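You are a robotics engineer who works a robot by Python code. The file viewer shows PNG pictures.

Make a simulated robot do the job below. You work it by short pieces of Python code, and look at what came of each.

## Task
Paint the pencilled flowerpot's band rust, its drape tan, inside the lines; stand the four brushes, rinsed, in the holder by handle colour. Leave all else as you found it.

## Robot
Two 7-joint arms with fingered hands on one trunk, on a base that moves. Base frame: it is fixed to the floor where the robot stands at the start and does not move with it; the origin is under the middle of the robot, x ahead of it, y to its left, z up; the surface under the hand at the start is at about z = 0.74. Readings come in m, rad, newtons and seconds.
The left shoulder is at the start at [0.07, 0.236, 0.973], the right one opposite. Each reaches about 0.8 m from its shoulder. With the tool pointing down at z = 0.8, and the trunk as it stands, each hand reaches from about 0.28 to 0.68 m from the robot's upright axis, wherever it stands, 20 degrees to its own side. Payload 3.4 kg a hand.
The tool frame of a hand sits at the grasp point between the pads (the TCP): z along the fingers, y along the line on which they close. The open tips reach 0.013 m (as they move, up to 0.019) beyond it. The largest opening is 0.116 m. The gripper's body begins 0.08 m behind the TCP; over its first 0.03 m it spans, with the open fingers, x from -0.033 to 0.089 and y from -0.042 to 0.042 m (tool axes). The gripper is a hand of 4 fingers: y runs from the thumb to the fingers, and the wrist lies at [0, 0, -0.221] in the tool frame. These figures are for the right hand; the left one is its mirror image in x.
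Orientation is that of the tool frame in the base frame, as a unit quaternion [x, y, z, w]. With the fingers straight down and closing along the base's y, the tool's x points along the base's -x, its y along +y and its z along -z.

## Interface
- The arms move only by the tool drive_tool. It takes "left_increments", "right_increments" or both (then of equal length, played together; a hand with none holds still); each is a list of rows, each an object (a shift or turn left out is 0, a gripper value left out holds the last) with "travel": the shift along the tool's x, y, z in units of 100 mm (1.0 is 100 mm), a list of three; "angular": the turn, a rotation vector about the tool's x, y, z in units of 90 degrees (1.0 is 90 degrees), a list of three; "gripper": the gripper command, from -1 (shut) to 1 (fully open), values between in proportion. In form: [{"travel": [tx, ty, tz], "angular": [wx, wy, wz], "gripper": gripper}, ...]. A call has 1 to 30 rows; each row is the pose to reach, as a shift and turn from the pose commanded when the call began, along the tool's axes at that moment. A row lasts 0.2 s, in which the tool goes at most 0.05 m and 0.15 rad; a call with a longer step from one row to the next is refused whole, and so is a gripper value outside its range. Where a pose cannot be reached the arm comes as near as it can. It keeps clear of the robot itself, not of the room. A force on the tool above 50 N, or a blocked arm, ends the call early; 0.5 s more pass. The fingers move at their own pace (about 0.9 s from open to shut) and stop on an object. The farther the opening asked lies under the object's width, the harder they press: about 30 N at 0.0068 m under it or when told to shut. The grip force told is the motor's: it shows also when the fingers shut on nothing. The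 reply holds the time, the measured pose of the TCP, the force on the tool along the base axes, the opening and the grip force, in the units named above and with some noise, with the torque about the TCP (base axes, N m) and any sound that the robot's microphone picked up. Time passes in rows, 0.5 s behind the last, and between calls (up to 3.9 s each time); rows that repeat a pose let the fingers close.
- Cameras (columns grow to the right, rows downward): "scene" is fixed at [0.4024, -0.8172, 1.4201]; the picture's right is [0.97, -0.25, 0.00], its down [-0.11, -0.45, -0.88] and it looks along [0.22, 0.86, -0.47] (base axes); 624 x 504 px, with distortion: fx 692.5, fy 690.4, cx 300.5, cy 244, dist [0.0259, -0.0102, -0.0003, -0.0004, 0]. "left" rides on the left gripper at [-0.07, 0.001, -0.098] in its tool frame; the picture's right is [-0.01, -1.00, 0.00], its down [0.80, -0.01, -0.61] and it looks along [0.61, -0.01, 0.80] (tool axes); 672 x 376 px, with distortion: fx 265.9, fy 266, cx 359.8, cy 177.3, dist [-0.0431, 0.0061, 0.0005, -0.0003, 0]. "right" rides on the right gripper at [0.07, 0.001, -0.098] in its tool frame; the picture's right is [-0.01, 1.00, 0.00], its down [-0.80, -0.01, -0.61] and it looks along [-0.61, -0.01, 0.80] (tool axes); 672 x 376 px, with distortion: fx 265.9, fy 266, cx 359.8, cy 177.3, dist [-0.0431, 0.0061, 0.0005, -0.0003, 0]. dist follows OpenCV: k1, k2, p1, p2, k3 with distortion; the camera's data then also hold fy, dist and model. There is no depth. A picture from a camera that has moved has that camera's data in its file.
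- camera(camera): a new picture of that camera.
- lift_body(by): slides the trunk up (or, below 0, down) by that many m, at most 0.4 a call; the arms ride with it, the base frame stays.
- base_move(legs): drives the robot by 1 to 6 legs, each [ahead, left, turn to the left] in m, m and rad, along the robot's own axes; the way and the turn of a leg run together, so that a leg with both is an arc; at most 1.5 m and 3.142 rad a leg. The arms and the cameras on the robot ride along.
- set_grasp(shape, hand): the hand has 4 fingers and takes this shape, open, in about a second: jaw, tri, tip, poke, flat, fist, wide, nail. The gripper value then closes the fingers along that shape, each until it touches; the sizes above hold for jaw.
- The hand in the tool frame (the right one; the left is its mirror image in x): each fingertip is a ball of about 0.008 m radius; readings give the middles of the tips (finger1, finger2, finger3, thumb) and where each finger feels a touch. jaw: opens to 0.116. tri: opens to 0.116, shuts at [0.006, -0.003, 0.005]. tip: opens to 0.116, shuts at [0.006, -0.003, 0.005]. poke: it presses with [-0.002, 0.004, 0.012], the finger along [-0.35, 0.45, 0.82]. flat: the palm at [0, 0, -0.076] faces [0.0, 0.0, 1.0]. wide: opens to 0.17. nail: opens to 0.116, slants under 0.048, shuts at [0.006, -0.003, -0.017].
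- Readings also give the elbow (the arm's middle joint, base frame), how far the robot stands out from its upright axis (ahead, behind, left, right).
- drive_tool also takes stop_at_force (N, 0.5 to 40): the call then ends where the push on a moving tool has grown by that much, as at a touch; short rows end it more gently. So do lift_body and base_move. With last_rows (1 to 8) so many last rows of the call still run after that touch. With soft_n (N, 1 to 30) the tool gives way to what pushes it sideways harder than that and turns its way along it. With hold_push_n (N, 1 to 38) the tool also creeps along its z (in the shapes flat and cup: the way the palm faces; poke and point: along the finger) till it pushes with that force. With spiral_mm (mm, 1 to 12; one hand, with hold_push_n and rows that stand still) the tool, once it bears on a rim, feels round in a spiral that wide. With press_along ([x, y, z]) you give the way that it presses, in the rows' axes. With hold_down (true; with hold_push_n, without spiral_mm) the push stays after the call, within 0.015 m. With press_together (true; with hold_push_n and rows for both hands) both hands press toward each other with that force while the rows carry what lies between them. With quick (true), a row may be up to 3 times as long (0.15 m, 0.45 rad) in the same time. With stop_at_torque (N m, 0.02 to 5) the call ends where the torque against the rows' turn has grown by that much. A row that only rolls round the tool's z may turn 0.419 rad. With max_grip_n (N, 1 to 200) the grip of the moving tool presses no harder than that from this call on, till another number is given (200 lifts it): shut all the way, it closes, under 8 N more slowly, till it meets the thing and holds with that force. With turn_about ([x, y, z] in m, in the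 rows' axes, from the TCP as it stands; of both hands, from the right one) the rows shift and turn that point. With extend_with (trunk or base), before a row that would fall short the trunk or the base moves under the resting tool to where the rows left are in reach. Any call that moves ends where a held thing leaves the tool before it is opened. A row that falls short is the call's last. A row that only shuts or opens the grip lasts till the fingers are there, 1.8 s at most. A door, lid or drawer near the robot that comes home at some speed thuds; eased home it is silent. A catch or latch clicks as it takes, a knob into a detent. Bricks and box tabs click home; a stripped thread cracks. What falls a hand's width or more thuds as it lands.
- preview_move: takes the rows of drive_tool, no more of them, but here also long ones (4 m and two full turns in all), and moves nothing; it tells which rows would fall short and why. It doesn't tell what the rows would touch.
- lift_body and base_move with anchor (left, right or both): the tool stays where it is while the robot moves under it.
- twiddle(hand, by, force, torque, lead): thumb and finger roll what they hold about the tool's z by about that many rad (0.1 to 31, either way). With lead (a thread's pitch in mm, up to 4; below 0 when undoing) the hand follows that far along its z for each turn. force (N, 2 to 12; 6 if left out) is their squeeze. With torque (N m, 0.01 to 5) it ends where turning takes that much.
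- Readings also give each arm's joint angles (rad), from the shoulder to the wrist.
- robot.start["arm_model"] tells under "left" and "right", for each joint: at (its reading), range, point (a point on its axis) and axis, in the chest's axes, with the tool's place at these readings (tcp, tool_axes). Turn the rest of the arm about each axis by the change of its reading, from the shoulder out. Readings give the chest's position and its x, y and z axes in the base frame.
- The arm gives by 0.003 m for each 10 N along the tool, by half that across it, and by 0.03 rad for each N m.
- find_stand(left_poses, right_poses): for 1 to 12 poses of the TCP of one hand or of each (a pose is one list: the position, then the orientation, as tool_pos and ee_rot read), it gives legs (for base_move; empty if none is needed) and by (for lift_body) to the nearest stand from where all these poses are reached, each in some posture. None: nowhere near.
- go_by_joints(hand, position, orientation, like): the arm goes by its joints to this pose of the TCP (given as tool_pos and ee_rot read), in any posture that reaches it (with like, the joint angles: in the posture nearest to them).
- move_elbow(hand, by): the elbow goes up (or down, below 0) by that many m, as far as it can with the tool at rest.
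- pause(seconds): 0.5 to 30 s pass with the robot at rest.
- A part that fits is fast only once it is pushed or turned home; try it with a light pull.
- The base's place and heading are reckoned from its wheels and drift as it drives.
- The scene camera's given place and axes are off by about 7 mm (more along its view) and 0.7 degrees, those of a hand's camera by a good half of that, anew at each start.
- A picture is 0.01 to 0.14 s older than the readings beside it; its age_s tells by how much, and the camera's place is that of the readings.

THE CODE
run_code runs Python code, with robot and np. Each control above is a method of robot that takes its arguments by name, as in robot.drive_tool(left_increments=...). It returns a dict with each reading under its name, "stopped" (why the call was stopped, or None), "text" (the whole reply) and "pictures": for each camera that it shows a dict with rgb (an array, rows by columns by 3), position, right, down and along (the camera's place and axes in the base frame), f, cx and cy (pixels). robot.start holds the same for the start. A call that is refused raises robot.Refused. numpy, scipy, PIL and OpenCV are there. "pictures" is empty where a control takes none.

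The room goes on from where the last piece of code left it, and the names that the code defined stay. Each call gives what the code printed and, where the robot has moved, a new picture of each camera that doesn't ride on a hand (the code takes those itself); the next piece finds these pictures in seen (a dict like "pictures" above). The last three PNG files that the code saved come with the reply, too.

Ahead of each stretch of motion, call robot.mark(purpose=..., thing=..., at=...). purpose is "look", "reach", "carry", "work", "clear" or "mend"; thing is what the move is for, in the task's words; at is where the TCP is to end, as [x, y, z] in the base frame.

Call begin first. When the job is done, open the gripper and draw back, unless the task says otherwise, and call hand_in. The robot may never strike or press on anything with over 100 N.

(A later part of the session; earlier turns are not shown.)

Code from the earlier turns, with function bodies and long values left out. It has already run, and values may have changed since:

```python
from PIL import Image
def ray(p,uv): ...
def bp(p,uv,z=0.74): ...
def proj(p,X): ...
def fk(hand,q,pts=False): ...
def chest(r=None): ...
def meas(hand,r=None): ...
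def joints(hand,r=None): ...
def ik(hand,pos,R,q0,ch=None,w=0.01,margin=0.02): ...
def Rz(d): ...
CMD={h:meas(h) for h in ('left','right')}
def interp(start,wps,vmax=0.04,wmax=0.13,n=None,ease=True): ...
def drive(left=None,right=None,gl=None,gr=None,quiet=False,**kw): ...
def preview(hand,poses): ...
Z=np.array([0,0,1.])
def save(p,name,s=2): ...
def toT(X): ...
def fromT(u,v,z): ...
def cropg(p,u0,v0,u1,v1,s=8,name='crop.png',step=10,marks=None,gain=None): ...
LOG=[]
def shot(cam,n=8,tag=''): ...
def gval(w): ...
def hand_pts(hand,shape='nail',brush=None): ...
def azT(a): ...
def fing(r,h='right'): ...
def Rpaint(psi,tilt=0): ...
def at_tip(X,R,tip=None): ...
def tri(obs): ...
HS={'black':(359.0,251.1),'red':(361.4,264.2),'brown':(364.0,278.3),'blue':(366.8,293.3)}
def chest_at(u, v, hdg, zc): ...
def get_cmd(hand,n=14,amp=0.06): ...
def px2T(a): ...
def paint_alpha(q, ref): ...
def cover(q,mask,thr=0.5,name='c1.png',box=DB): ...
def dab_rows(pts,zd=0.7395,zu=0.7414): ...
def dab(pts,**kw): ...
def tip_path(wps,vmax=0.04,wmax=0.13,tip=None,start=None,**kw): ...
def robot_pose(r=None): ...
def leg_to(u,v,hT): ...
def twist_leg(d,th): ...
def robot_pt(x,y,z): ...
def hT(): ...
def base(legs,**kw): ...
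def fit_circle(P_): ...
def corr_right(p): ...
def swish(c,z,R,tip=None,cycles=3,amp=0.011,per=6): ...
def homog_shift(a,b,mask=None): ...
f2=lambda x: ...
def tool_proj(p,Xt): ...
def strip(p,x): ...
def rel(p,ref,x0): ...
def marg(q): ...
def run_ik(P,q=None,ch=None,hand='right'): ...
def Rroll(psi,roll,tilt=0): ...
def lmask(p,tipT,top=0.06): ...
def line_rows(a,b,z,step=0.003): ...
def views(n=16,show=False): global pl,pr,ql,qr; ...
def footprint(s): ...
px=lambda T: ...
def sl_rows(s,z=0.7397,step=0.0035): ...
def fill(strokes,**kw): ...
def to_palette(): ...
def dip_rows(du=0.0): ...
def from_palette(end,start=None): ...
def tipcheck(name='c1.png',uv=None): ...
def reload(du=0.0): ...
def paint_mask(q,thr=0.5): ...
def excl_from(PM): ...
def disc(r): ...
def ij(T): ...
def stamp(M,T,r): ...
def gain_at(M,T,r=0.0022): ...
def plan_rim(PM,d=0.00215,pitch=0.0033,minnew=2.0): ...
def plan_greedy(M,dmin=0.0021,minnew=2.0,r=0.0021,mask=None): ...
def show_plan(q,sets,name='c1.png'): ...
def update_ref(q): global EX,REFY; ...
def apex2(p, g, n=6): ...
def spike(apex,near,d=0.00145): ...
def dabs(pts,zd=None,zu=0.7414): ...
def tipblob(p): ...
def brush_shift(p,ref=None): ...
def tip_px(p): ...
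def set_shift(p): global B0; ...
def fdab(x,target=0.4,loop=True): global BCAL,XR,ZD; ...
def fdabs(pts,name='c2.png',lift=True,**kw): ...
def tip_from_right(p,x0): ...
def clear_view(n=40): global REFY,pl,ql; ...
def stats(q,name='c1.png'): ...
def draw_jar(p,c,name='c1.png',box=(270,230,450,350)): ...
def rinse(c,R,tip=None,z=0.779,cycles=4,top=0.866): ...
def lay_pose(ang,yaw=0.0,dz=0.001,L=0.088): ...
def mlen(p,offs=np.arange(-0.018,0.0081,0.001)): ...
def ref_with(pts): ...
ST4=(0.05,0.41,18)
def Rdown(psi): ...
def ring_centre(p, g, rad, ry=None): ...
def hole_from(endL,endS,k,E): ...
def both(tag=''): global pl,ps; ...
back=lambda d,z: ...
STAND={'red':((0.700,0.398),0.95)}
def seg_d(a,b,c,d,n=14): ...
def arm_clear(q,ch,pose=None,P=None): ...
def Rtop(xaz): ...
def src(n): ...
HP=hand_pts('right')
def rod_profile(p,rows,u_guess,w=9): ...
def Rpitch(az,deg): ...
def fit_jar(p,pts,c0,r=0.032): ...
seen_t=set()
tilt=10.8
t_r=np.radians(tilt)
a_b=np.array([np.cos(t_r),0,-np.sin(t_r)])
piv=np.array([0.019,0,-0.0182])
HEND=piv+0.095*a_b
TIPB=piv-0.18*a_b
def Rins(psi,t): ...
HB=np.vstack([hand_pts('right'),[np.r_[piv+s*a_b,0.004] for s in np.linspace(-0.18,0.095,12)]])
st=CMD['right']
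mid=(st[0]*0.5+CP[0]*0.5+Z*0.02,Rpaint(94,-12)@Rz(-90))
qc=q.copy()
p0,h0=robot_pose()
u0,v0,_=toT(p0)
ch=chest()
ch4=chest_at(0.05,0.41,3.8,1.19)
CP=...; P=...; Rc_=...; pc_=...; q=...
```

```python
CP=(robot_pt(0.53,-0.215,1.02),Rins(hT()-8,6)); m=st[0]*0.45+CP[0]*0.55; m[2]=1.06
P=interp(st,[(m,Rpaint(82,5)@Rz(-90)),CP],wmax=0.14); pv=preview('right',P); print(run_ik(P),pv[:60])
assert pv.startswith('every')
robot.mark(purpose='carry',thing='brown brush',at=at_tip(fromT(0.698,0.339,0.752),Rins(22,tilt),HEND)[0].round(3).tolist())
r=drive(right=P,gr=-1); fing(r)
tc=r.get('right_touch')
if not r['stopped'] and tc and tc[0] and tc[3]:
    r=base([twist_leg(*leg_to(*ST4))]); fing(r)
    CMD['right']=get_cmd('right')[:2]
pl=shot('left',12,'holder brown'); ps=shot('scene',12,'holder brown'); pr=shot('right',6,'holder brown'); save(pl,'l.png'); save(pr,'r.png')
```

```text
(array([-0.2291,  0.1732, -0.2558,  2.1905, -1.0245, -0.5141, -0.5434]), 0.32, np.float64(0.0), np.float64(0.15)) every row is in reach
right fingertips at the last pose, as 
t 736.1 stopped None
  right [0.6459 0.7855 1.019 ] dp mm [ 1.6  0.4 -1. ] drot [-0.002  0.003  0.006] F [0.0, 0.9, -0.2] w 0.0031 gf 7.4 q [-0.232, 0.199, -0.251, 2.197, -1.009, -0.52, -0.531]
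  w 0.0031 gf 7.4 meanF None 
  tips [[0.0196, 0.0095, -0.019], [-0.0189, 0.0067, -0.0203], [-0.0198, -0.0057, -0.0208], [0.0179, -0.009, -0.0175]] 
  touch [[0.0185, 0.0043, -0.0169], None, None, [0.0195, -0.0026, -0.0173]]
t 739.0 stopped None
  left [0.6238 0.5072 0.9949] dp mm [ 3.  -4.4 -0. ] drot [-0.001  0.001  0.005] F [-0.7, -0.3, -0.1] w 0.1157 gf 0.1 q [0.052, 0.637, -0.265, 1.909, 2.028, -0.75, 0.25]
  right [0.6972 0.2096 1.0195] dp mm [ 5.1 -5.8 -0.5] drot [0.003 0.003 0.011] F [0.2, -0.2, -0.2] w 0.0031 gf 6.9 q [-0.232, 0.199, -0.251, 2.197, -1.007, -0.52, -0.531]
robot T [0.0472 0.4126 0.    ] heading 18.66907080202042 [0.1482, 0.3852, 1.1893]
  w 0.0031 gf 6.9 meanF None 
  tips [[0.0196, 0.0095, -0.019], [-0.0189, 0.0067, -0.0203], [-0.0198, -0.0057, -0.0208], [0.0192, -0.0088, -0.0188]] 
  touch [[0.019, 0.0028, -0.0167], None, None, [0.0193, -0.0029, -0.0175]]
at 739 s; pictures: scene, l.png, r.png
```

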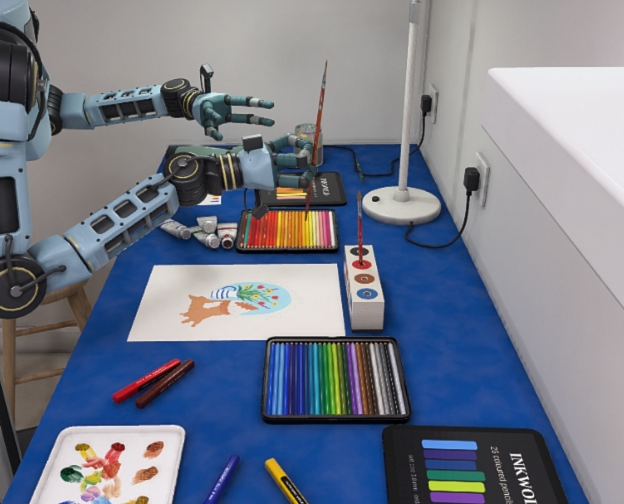

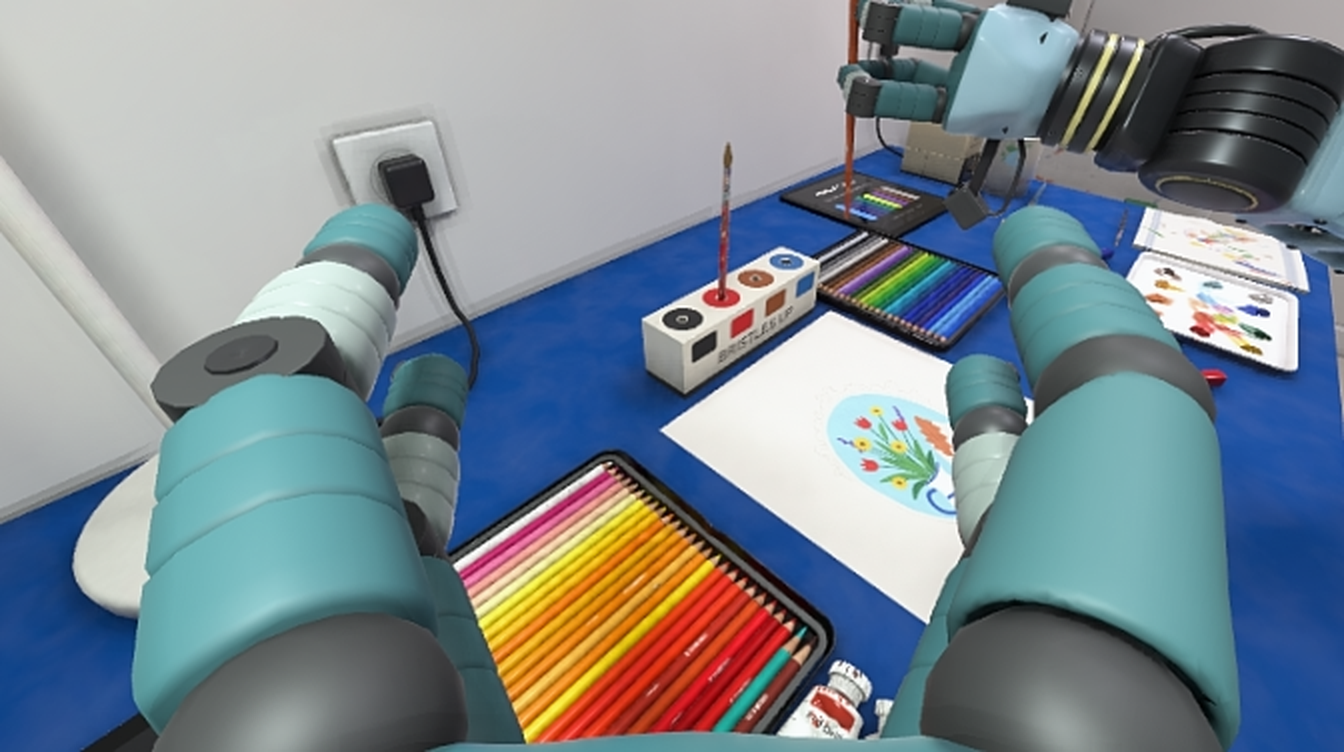

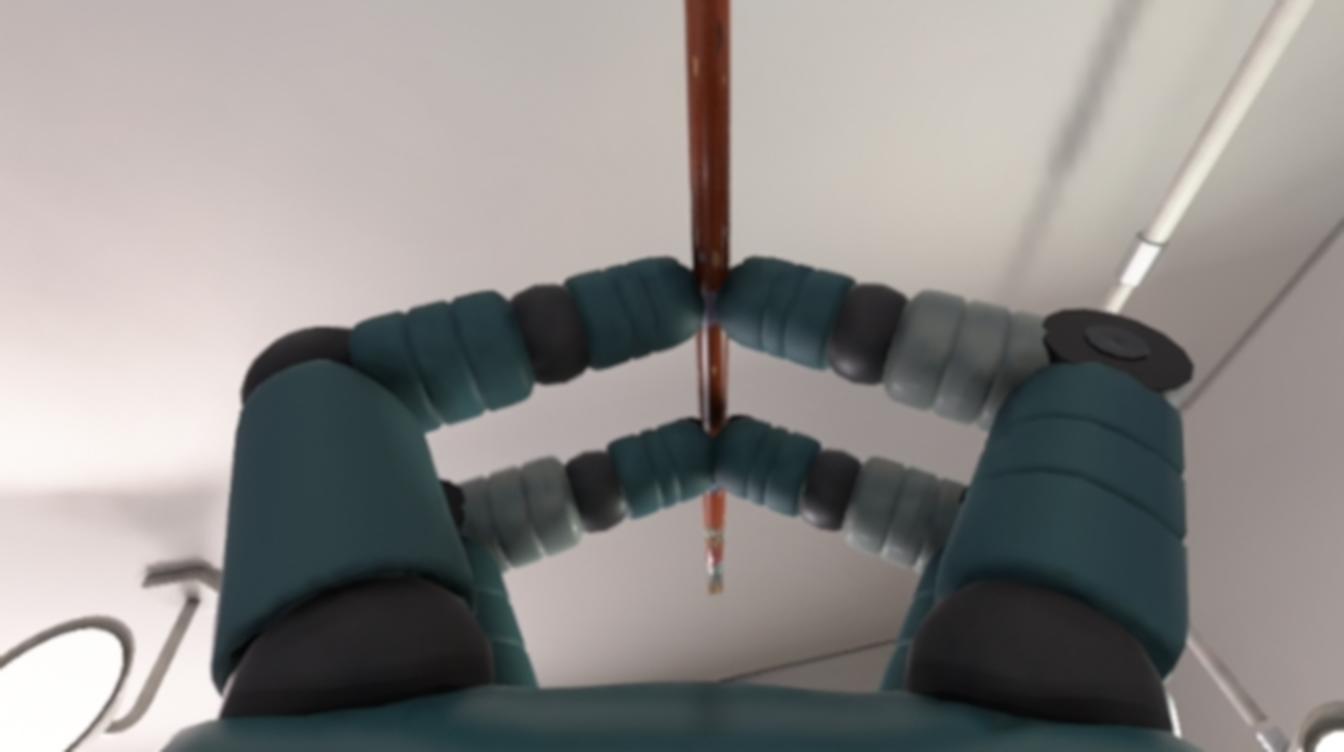

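```python
cropg(pl,405,70,445,125,s=12,name='a.png',step=5); A1=np.array(Image.open('a.png'))
cropg(ps,288,185,328,240,s=12,name='a.png',step=5); A2=np.array(Image.open('a.png'))
cropg(ps,305,50,345,105,s=12,name='a.png',step=5); A3=np.array(Image.open('a.png'))
Image.fromarray(np.hstack([A1,A2,A3])).save('c1.png')
HL={k:ring_centre(pl,g,11,6.5) for k,g in dict(black=(341,160),red=(360,148.5),brown=(378,139),blue=(393,130.5)).items()}; print(HL)
cropg(pl,325,115,415,175,s=14,name='c2.png',step=10,marks=list(HL.values()))
cropg(pr,335,260,380,310,s=10,name='c3.png',step=5)
```

```text
{'black': array([340.9019, 159.1609]), 'red': array([360.1744, 148.1529]), 'brown': array([377.2113, 138.9259]), 'blue': array([393.7182, 129.6547])}
at 739 s; pictures: c1.png, c2.png, c3.png
```

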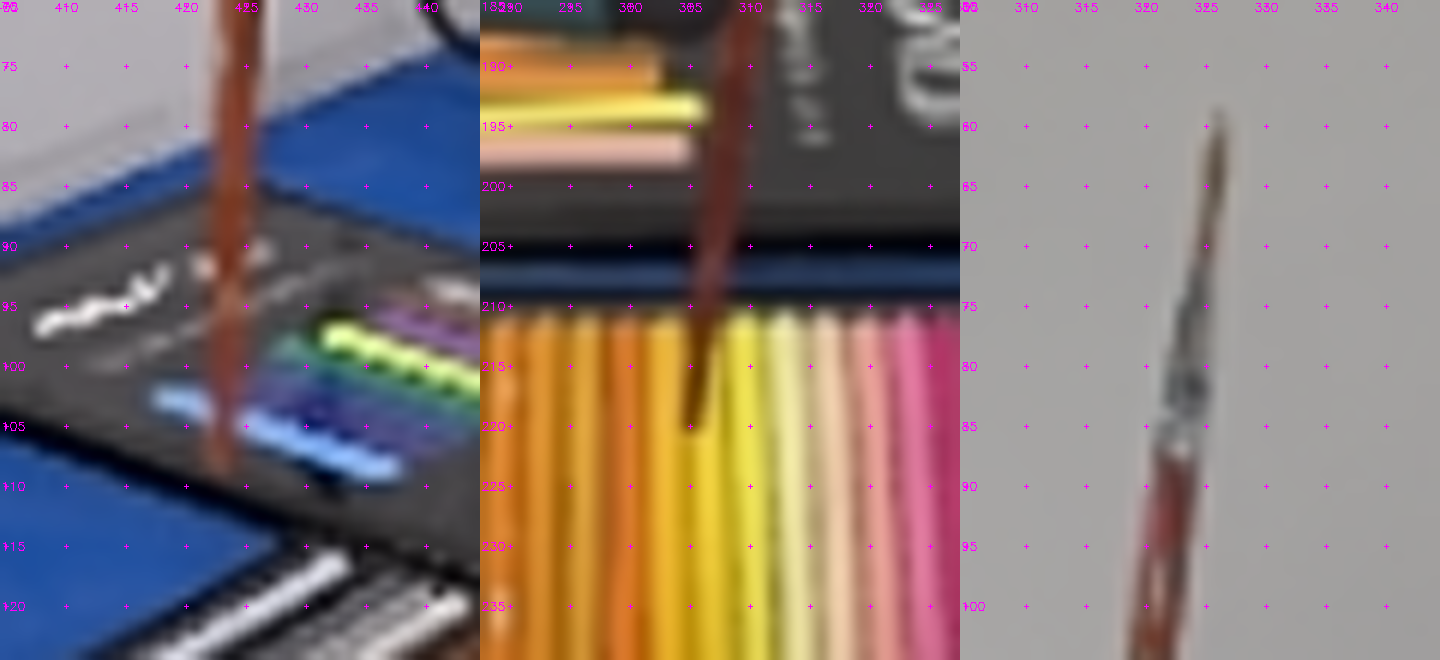

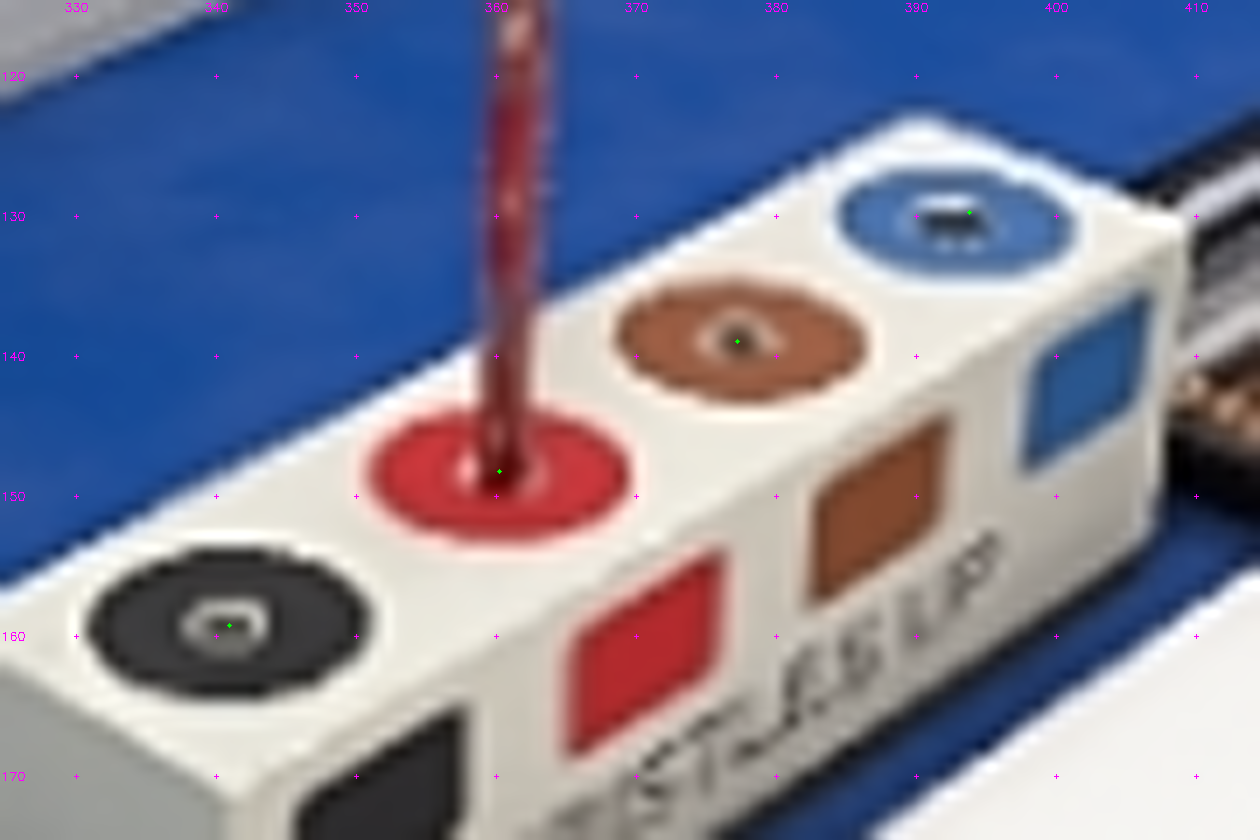

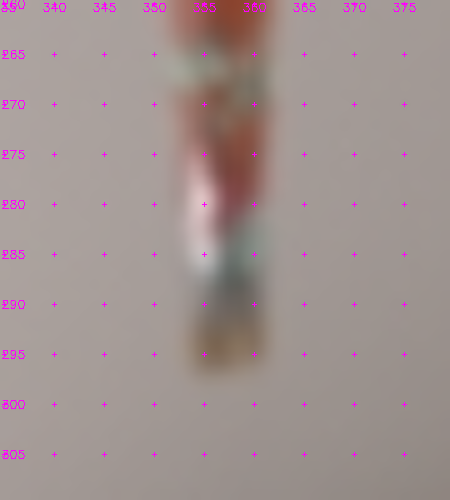

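```python
HL['blue']=np.array([392.8,130.4]); HL['black']=np.array([340.9,159.0]); HL['brown']=np.array([377.4,138.9])
pm,Rm_=meas('right'); pcm,Rcm=CMD['right']; print('cmd-meas',np.round((pcm-pm)*1000,1))
pc=corr_right(pr); o=Rm_.T@(pc['position']-pm); dd=Rm_.T@ray(pc,(357.5,296.7))[0]; piv=np.array([0.019,0,-0.0163])
ts=np.linspace(0.15,0.35,2001); k=np.argmin(abs(np.linalg.norm(o+ts[:,None]*dd-piv,axis=1)-0.179)); tp=o+ts[k]*dd; print('tip tool',tp,'angle',np.degrees(np.arctan2(tp[2]-piv[2],piv[0]-tp[0])))
for t in (10,11,12,13,14):
    a_=np.array([np.cos(np.radians(t)),0,-np.sin(np.radians(t))]); e_=proj(ps,pm+Rm_@(piv+0.096*a_)); t2=proj(ps,pm+Rm_@(piv-0.179*a_)); print(t,'scene off end',np.round(np.array([305.2,220.4])-e_,1),'tip',np.round(np.array([326.2,59])-t2,1),'left off',np.round(np.array([422.9,109.3])-proj(pl,pm+Rm_@(piv+0.096*a_)),1))
X,e=tri([(pl,(422.9,109.3)),(ps,(305.2,220.4))]); print('end tri',toT(X),e,'in tool',Rm_.T@(X-pm))
for k in HL: 
    X,e=tri([(pl,HL[k]),(ps,HS[k])]); print(k,toT(X),e,'left bp',toT(bp(pl,HL[k],0.802)))
# same at the red insertion
pl0=[p_ for p_ in LOG if p_['cam']=='left' and p_['tag']=='red deep'][-1]; print('then: red left bp',toT(bp(pl0,(364.96,93.9),0.802)))
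```

```text
cmd-meas [-0.9  1.2  0.4]
tip tool [-0.156  -0.0005  0.0211] angle 12.059210543211803
10 scene off end [-2.8 -1. ] tip [4.4 0.1] left off [ 0.3 -0.6]
11 scene off end [-1.8 -1. ] tip [ 2.4 -0. ] left off [-0.8 -0.8]
12 scene off end [-0.9 -1. ] tip [ 0.4 -0.1] left off [-1.9 -0.9]
13 scene off end [ 0.1 -1. ] tip [-1.6 -0.3] left off [-2.9 -1. ]
14 scene off end [ 1. -1.] tip [-3.5 -0.4] left off [-4.  -1.2]
end tri [0.6002 0.373  0.9048] [array([0.9, 0.7]), array([ 0.8, -0.5])] in tool [ 0.1117  0.0033 -0.0355]
black [0.7021 0.4496 0.8041] [array([0.8, 0.8]), array([ 0.8, -0.7])] left bp [0.7073 0.4466 0.802 ]
red [0.7026 0.399  0.8043] [array([0.8, 0.8]), array([ 0.9, -0.7])] left bp [0.7081 0.3953 0.802 ]
brown [0.703  0.3486 0.8041] [array([0.6, 0.6]), array([ 0.8, -0.5])] left bp [0.7077 0.3447 0.802 ]
blue [0.7033 0.2981 0.8045] [array([0.5, 0.5]), array([ 0.7, -0.4])] left bp [0.708  0.2932 0.802 ]
then: red left bp [0.7119 0.3872 0.802 ]
at 739 s; pictures: none, as the robot has not moved
```

```python
tilt=12.0; a_b=np.array([np.cos(np.radians(tilt)),0,-np.sin(np.radians(tilt))]); HEND=piv+0.0955*a_b
HB=np.vstack([hand_pts('right'),[np.r_[piv+s*a_b,0.004] for s in np.linspace(-0.18,0.095,12)]]); STAND['red']=((0.701,0.396),0.95)
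RI=Rins(22,tilt); hov=at_tip(fromT(0.701,0.346,0.812),RI,HEND)
P=interp(CMD['right'],[(hov[0]+fromT(-0.02,-0.003,0.028),RI),hov],vmax=0.036)
q=joints('right'); ch=chest(); cl=[]
for p,R in P: q,e1,e2=ik('right',p,R,q,ch); cl.append(arm_clear(q,ch,(p,R),HB)[0]['red'])
full=P+interp(hov,[(hov[0]-Z*0.06,RI)]); pv=preview('right',full); print(len(P),cl,np.round(q,2),run_ik(full),pv[:200])
```

```text
5 [0.079, 0.055, 0.041, 0.028, 0.02] [ 0.   -0.1   0.23  1.58 -1.    0.36 -0.65] (array([ 0.0796, -0.1802,  0.3705,  1.321 , -0.9115,  0.5766, -0.8678]), 0.22, np.float64(0.0), np.float64(0.3)) every row is in reach
right fingertips at the last pose, as now bent (base frame): [[0.761, 0.172, 0.847], [0.752, 0.169, 0.884], [0.753, 0.156, 0.884], [0.763, 0.154, 0.847]]
at 739 s; pictures: scene
```

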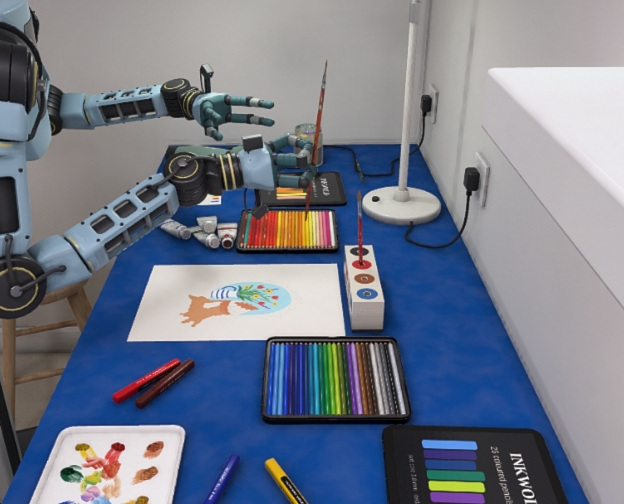

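```python
P=interp(CMD['right'],[(hov[0]+fromT(-0.02,-0.003,0.028),RI),hov],n=6)
r=drive(right=P,gr=-1); fing(r)
KEY='brown'; both('brown hover'); pr=shot('right',4,'brown hover2')
pm,Rm_=meas('right'); E=pm+Rm_@HEND; print('E',toT(E),proj(pl,E),proj(ps,E))
```

```text
t 740.6 stopped None
  right [0.7757 0.1646 0.9297] dp mm [-0.6 -0.5  0.2] drot [-0.002 -0.002  0.005] F [0.8, -0.7, 0.3] w 0.0032 gf 7.3 q [0.019, -0.183, 0.314, 1.58, -1.161, 0.438, -0.559]
  w 0.0032 gf 7.3 meanF None 
  tips [[0.0196, 0.0095, -0.019], [-0.0189, 0.0067, -0.0203], [-0.0198, -0.0057, -0.0208], [0.0197, -0.0088, -0.0182]] 
  touch [[0.0181, 0.0032, -0.0173], None, None, [0.0188, -0.0029, -0.0162]]
E [0.7008 0.3452 0.8122] [380.7859 134.9288] [363.8988 274.7662]
at 741 s; pictures: scene, c1.png
```

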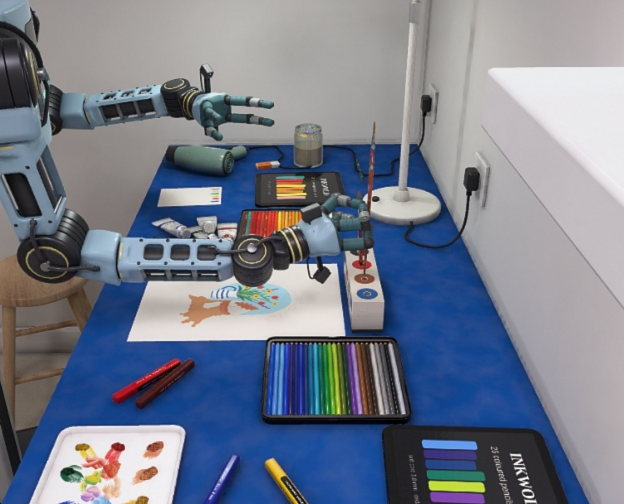

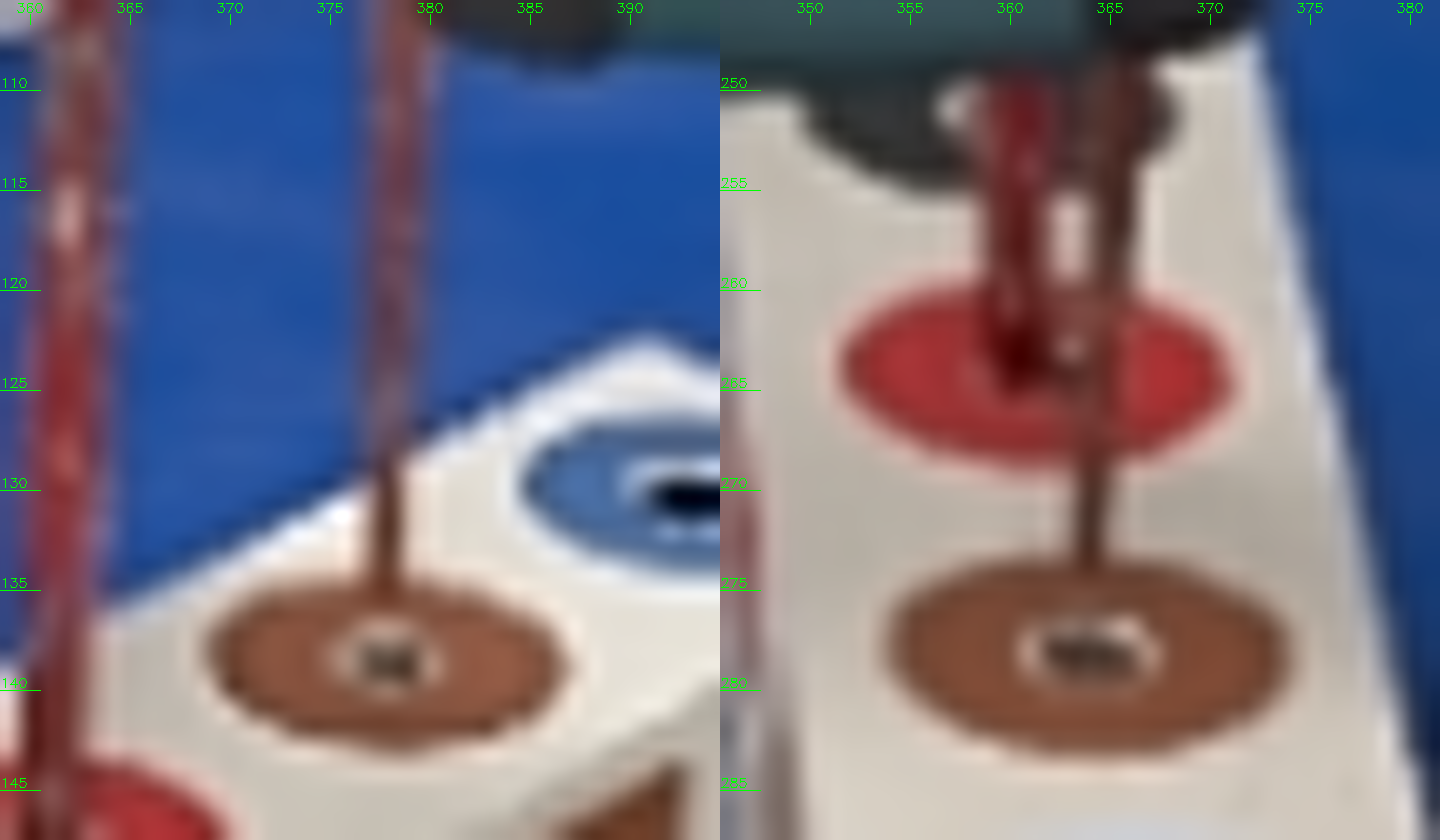

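```python
p,R=CMD['right']
P=[(p-Z*dz,R) for dz in (0.007,0.018,0.032,0.046,0.055)]
r=drive(right=P,gr=-1); fing(r)
both('brown in'); save(pl,'l.png')
```

```text
t 742.2 stopped None
  right [0.7768 0.165  0.8744] dp mm [ 0.5 -0.1 -0.1] drot [-0.003  0.     0.003] F [0.0, 0.7, 0.1] w 0.0016 gf 7.0 q [0.072, -0.19, 0.375, 1.351, -0.946, 0.572, -0.838]
  w 0.0016 gf 7.0 meanF None 
  tips [[0.0179, 0.0078, -0.0178], [-0.0197, 0.0062, -0.0208], [-0.0182, -0.0066, -0.02], [0.0193, -0.0083, -0.0183]] 
  touch [[0.0189, 0.0031, -0.0159], None, None, [0.0189, -0.0026, -0.0156]]
at 742 s; pictures: scene, c1.png, l.png
```

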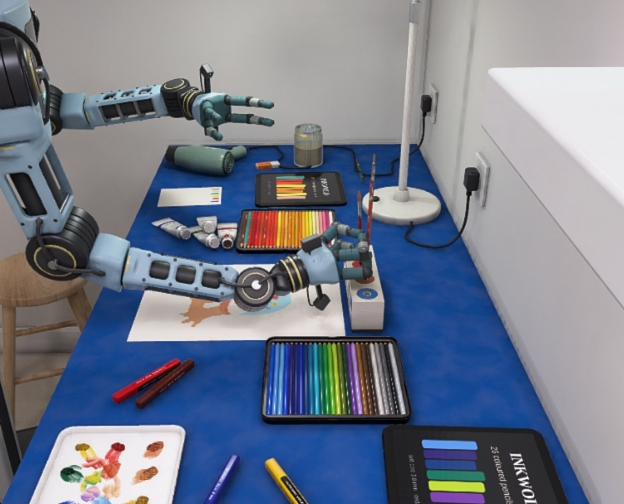

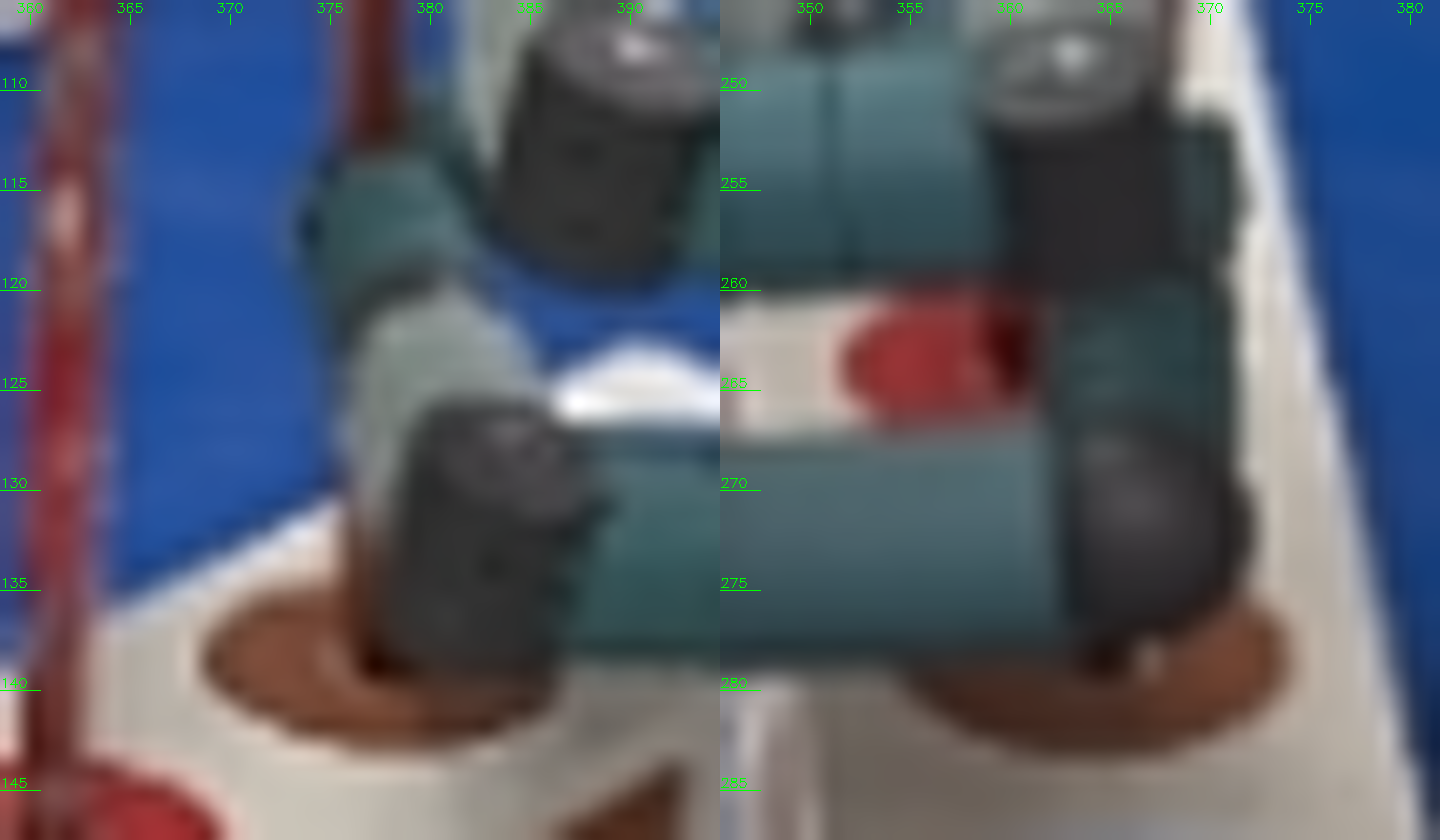

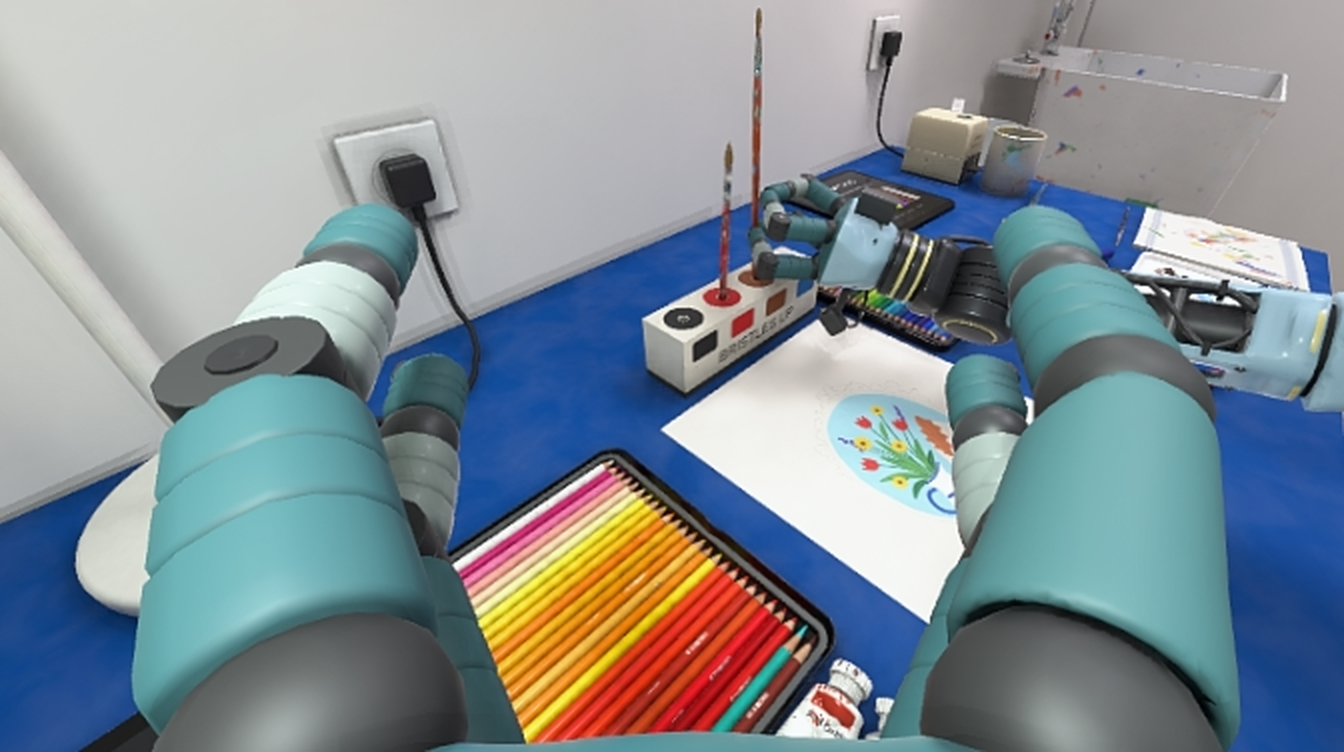

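```python
p,R=CMD['right']; back=p-azT(22)*0.085+Z*0.035
robot.mark(purpose='clear',thing='brown brush',at=back.round(3).tolist())
P=[(p,R)]*2+interp((p,R),[(p-azT(22)*0.035+Z*0.004,R),(back,Rins(20,4))],vmax=0.03)
print(preview('right',P)[:40])
r=drive(right=P,gr=gval(0.026)); fing(r); print(r['text'][-200:])
pl=shot('left',12,'brown stands'); ps=shot('scene',12,'brown stands'); save(pl,'l.png'); cropg(ps,320,140,420,340,s=5,name='c1.png',step=0); cropg(pl,340,0,400,160,s=6,name='c2.png',step=0)
```

```text
every row is in reach
right fingertips a
t 744.9 stopped None
  right [0.6927 0.1564 0.909 ] dp mm [ 0.6  2.8 -0.5] drot [ 0.004  0.001 -0.001] F [0.1, 0.6, 0.6] w 0.0258 gf 0.0 q [-0.349, -0.01, 0.133, 1.916, -1.08, 0.166, -0.445]
  w 0.0258 gf 0.0 meanF None 
  tips [[0.0192, 0.0213, -0.0171], [-0.0195, 0.0212, -0.0175], [-0.0189, -0.0202, -0.0177], [0.0187, -0.0199, -0.0188]] 
  touch None
ing: [0.1471, 0.3884, 0.078]
stands out: [0.56, 0.263, 0.467, 0.347]
chest position: [0.1494, 0.3854, 1.1898]
chest axes: [[0.9967, 0.0807, -0.0016], [-0.0807, 0.9967, -0.0005], [0.0015, 0.0006, 1.0]]
at 745 s; pictures: scene, l.png, c1.png, c2.png
```

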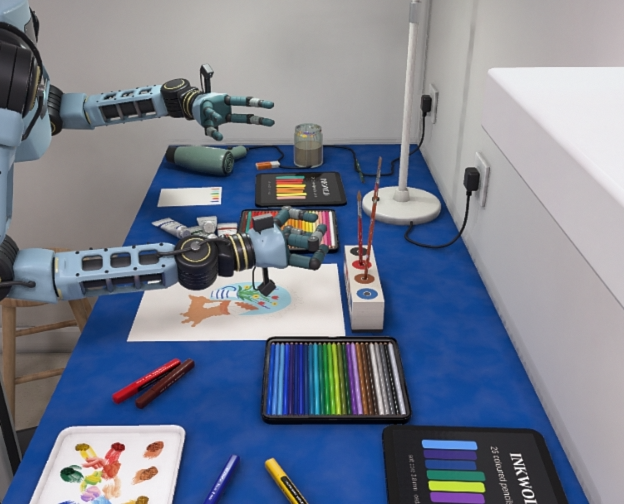

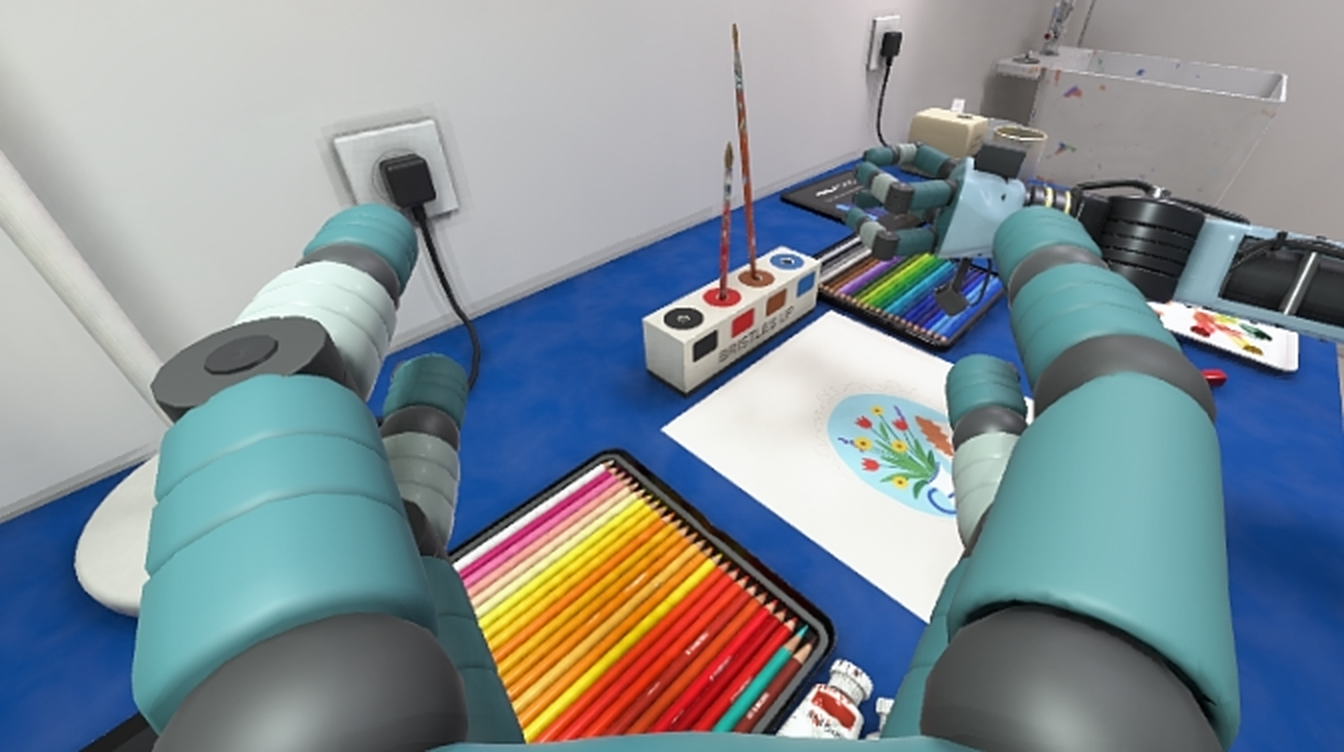

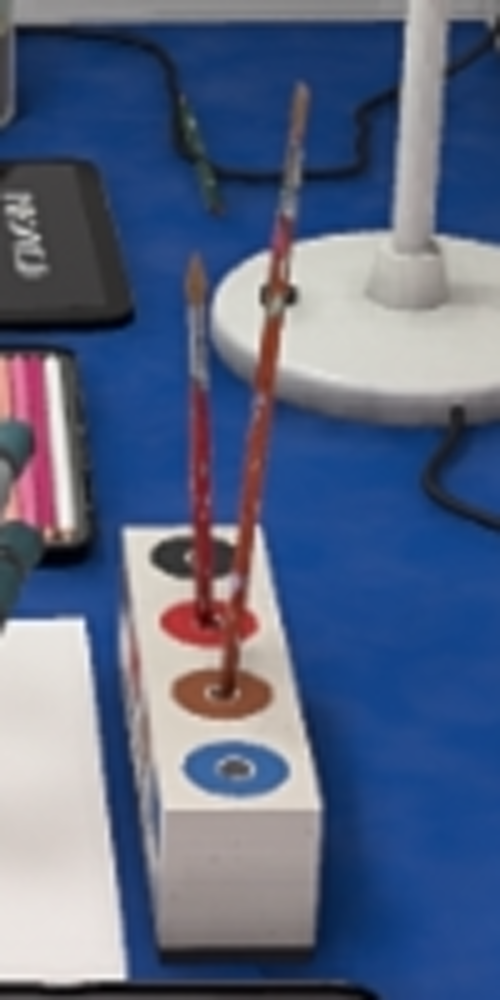

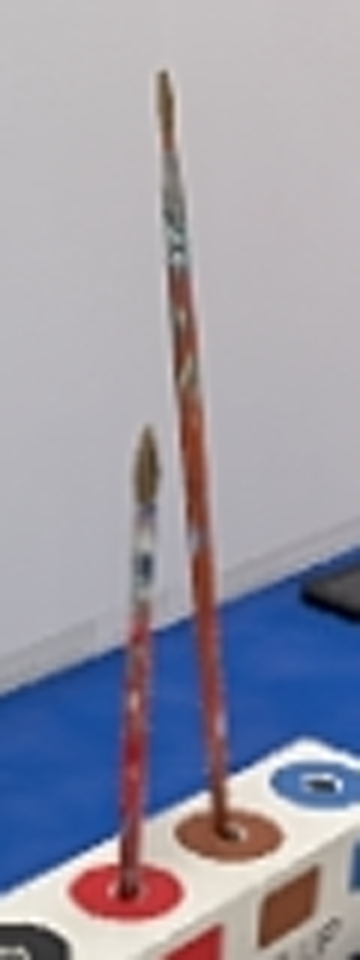

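```python
def best_views(X,cams=('left','right'),n=4):
    out=[]
    for i,p_ in enumerate(LOG):
        if p_['cam'] not in cams: continue
        uv=proj(p_,X); 
        if 20<uv[0]<650 and 10<uv[1]<335: out.append((round(float(np.linalg.norm(X-p_['position'])),2),i,p_['cam'],p_['tag'],np.round(uv).astype(int).tolist()))
    return sorted(out)[:n]
Xg=bp(ps,(360,170),0.745); print(toT(Xg)); print(best_views(Xg,n=6))
print(best_views(fromT(0.48,-0.265,0.744),n=8)); print(best_views(fromT(0.61,-0.26,0.744),n=8))
```

```text
[0.747  1.0052 0.745 ]
[(0.41, 151, 'right', 'at ST3', [595, 325]), (0.78, 47, 'right', '', [448, 58]), (0.78, 49, 'right', '', [448, 60]), (0.78, 59, 'right', '', [446, 59]), (0.78, 137, 'right', 'paint', [469, 61]), (0.78, 141, 'right', 'paint', [453, 60])]
[(0.12, 2, 'right', 'shut red', [546, 166]), (0.13, 1, 'right', 'low red', [538, 160]), (0.15, 3, 'right', 'lift red', [508, 133]), (0.17, 0, 'right', 'hover red', [482, 109]), (0.37, 7, 'right', 'hover red 2', [99, 301]), (0.56, 6, 'left', 'handover red', [387, 119]), (1.01, 169, 'left', 'holder view', [575, 80]), (1.01, 172, 'left', 'red hover', [575, 80])]
[(0.12, 2, 'right', 'shut red', [222, 188]), (0.13, 1, 'right', 'low red', [231, 181]), (0.15, 3, 'right', 'lift red', [245, 152]), (0.17, 0, 'right', 'hover red', [255, 127]), (0.59, 6, 'left', 'handover red', [327, 112]), (1.02, 169, 'left', 'holder view', [528, 70]), (1.02, 172, 'left', 'red hover', [528, 70]), (1.02, 174, 'left', 'red in', [528, 70])]
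at 745 s; pictures: none, as the robot has not moved
```

```python
save(LOG[0],'c1.png'); save(LOG[151],'c2.png'); save(LOG[6],'c3.png')
```

```text
at 745 s; pictures: c1.png, c2.png, c3.png
```

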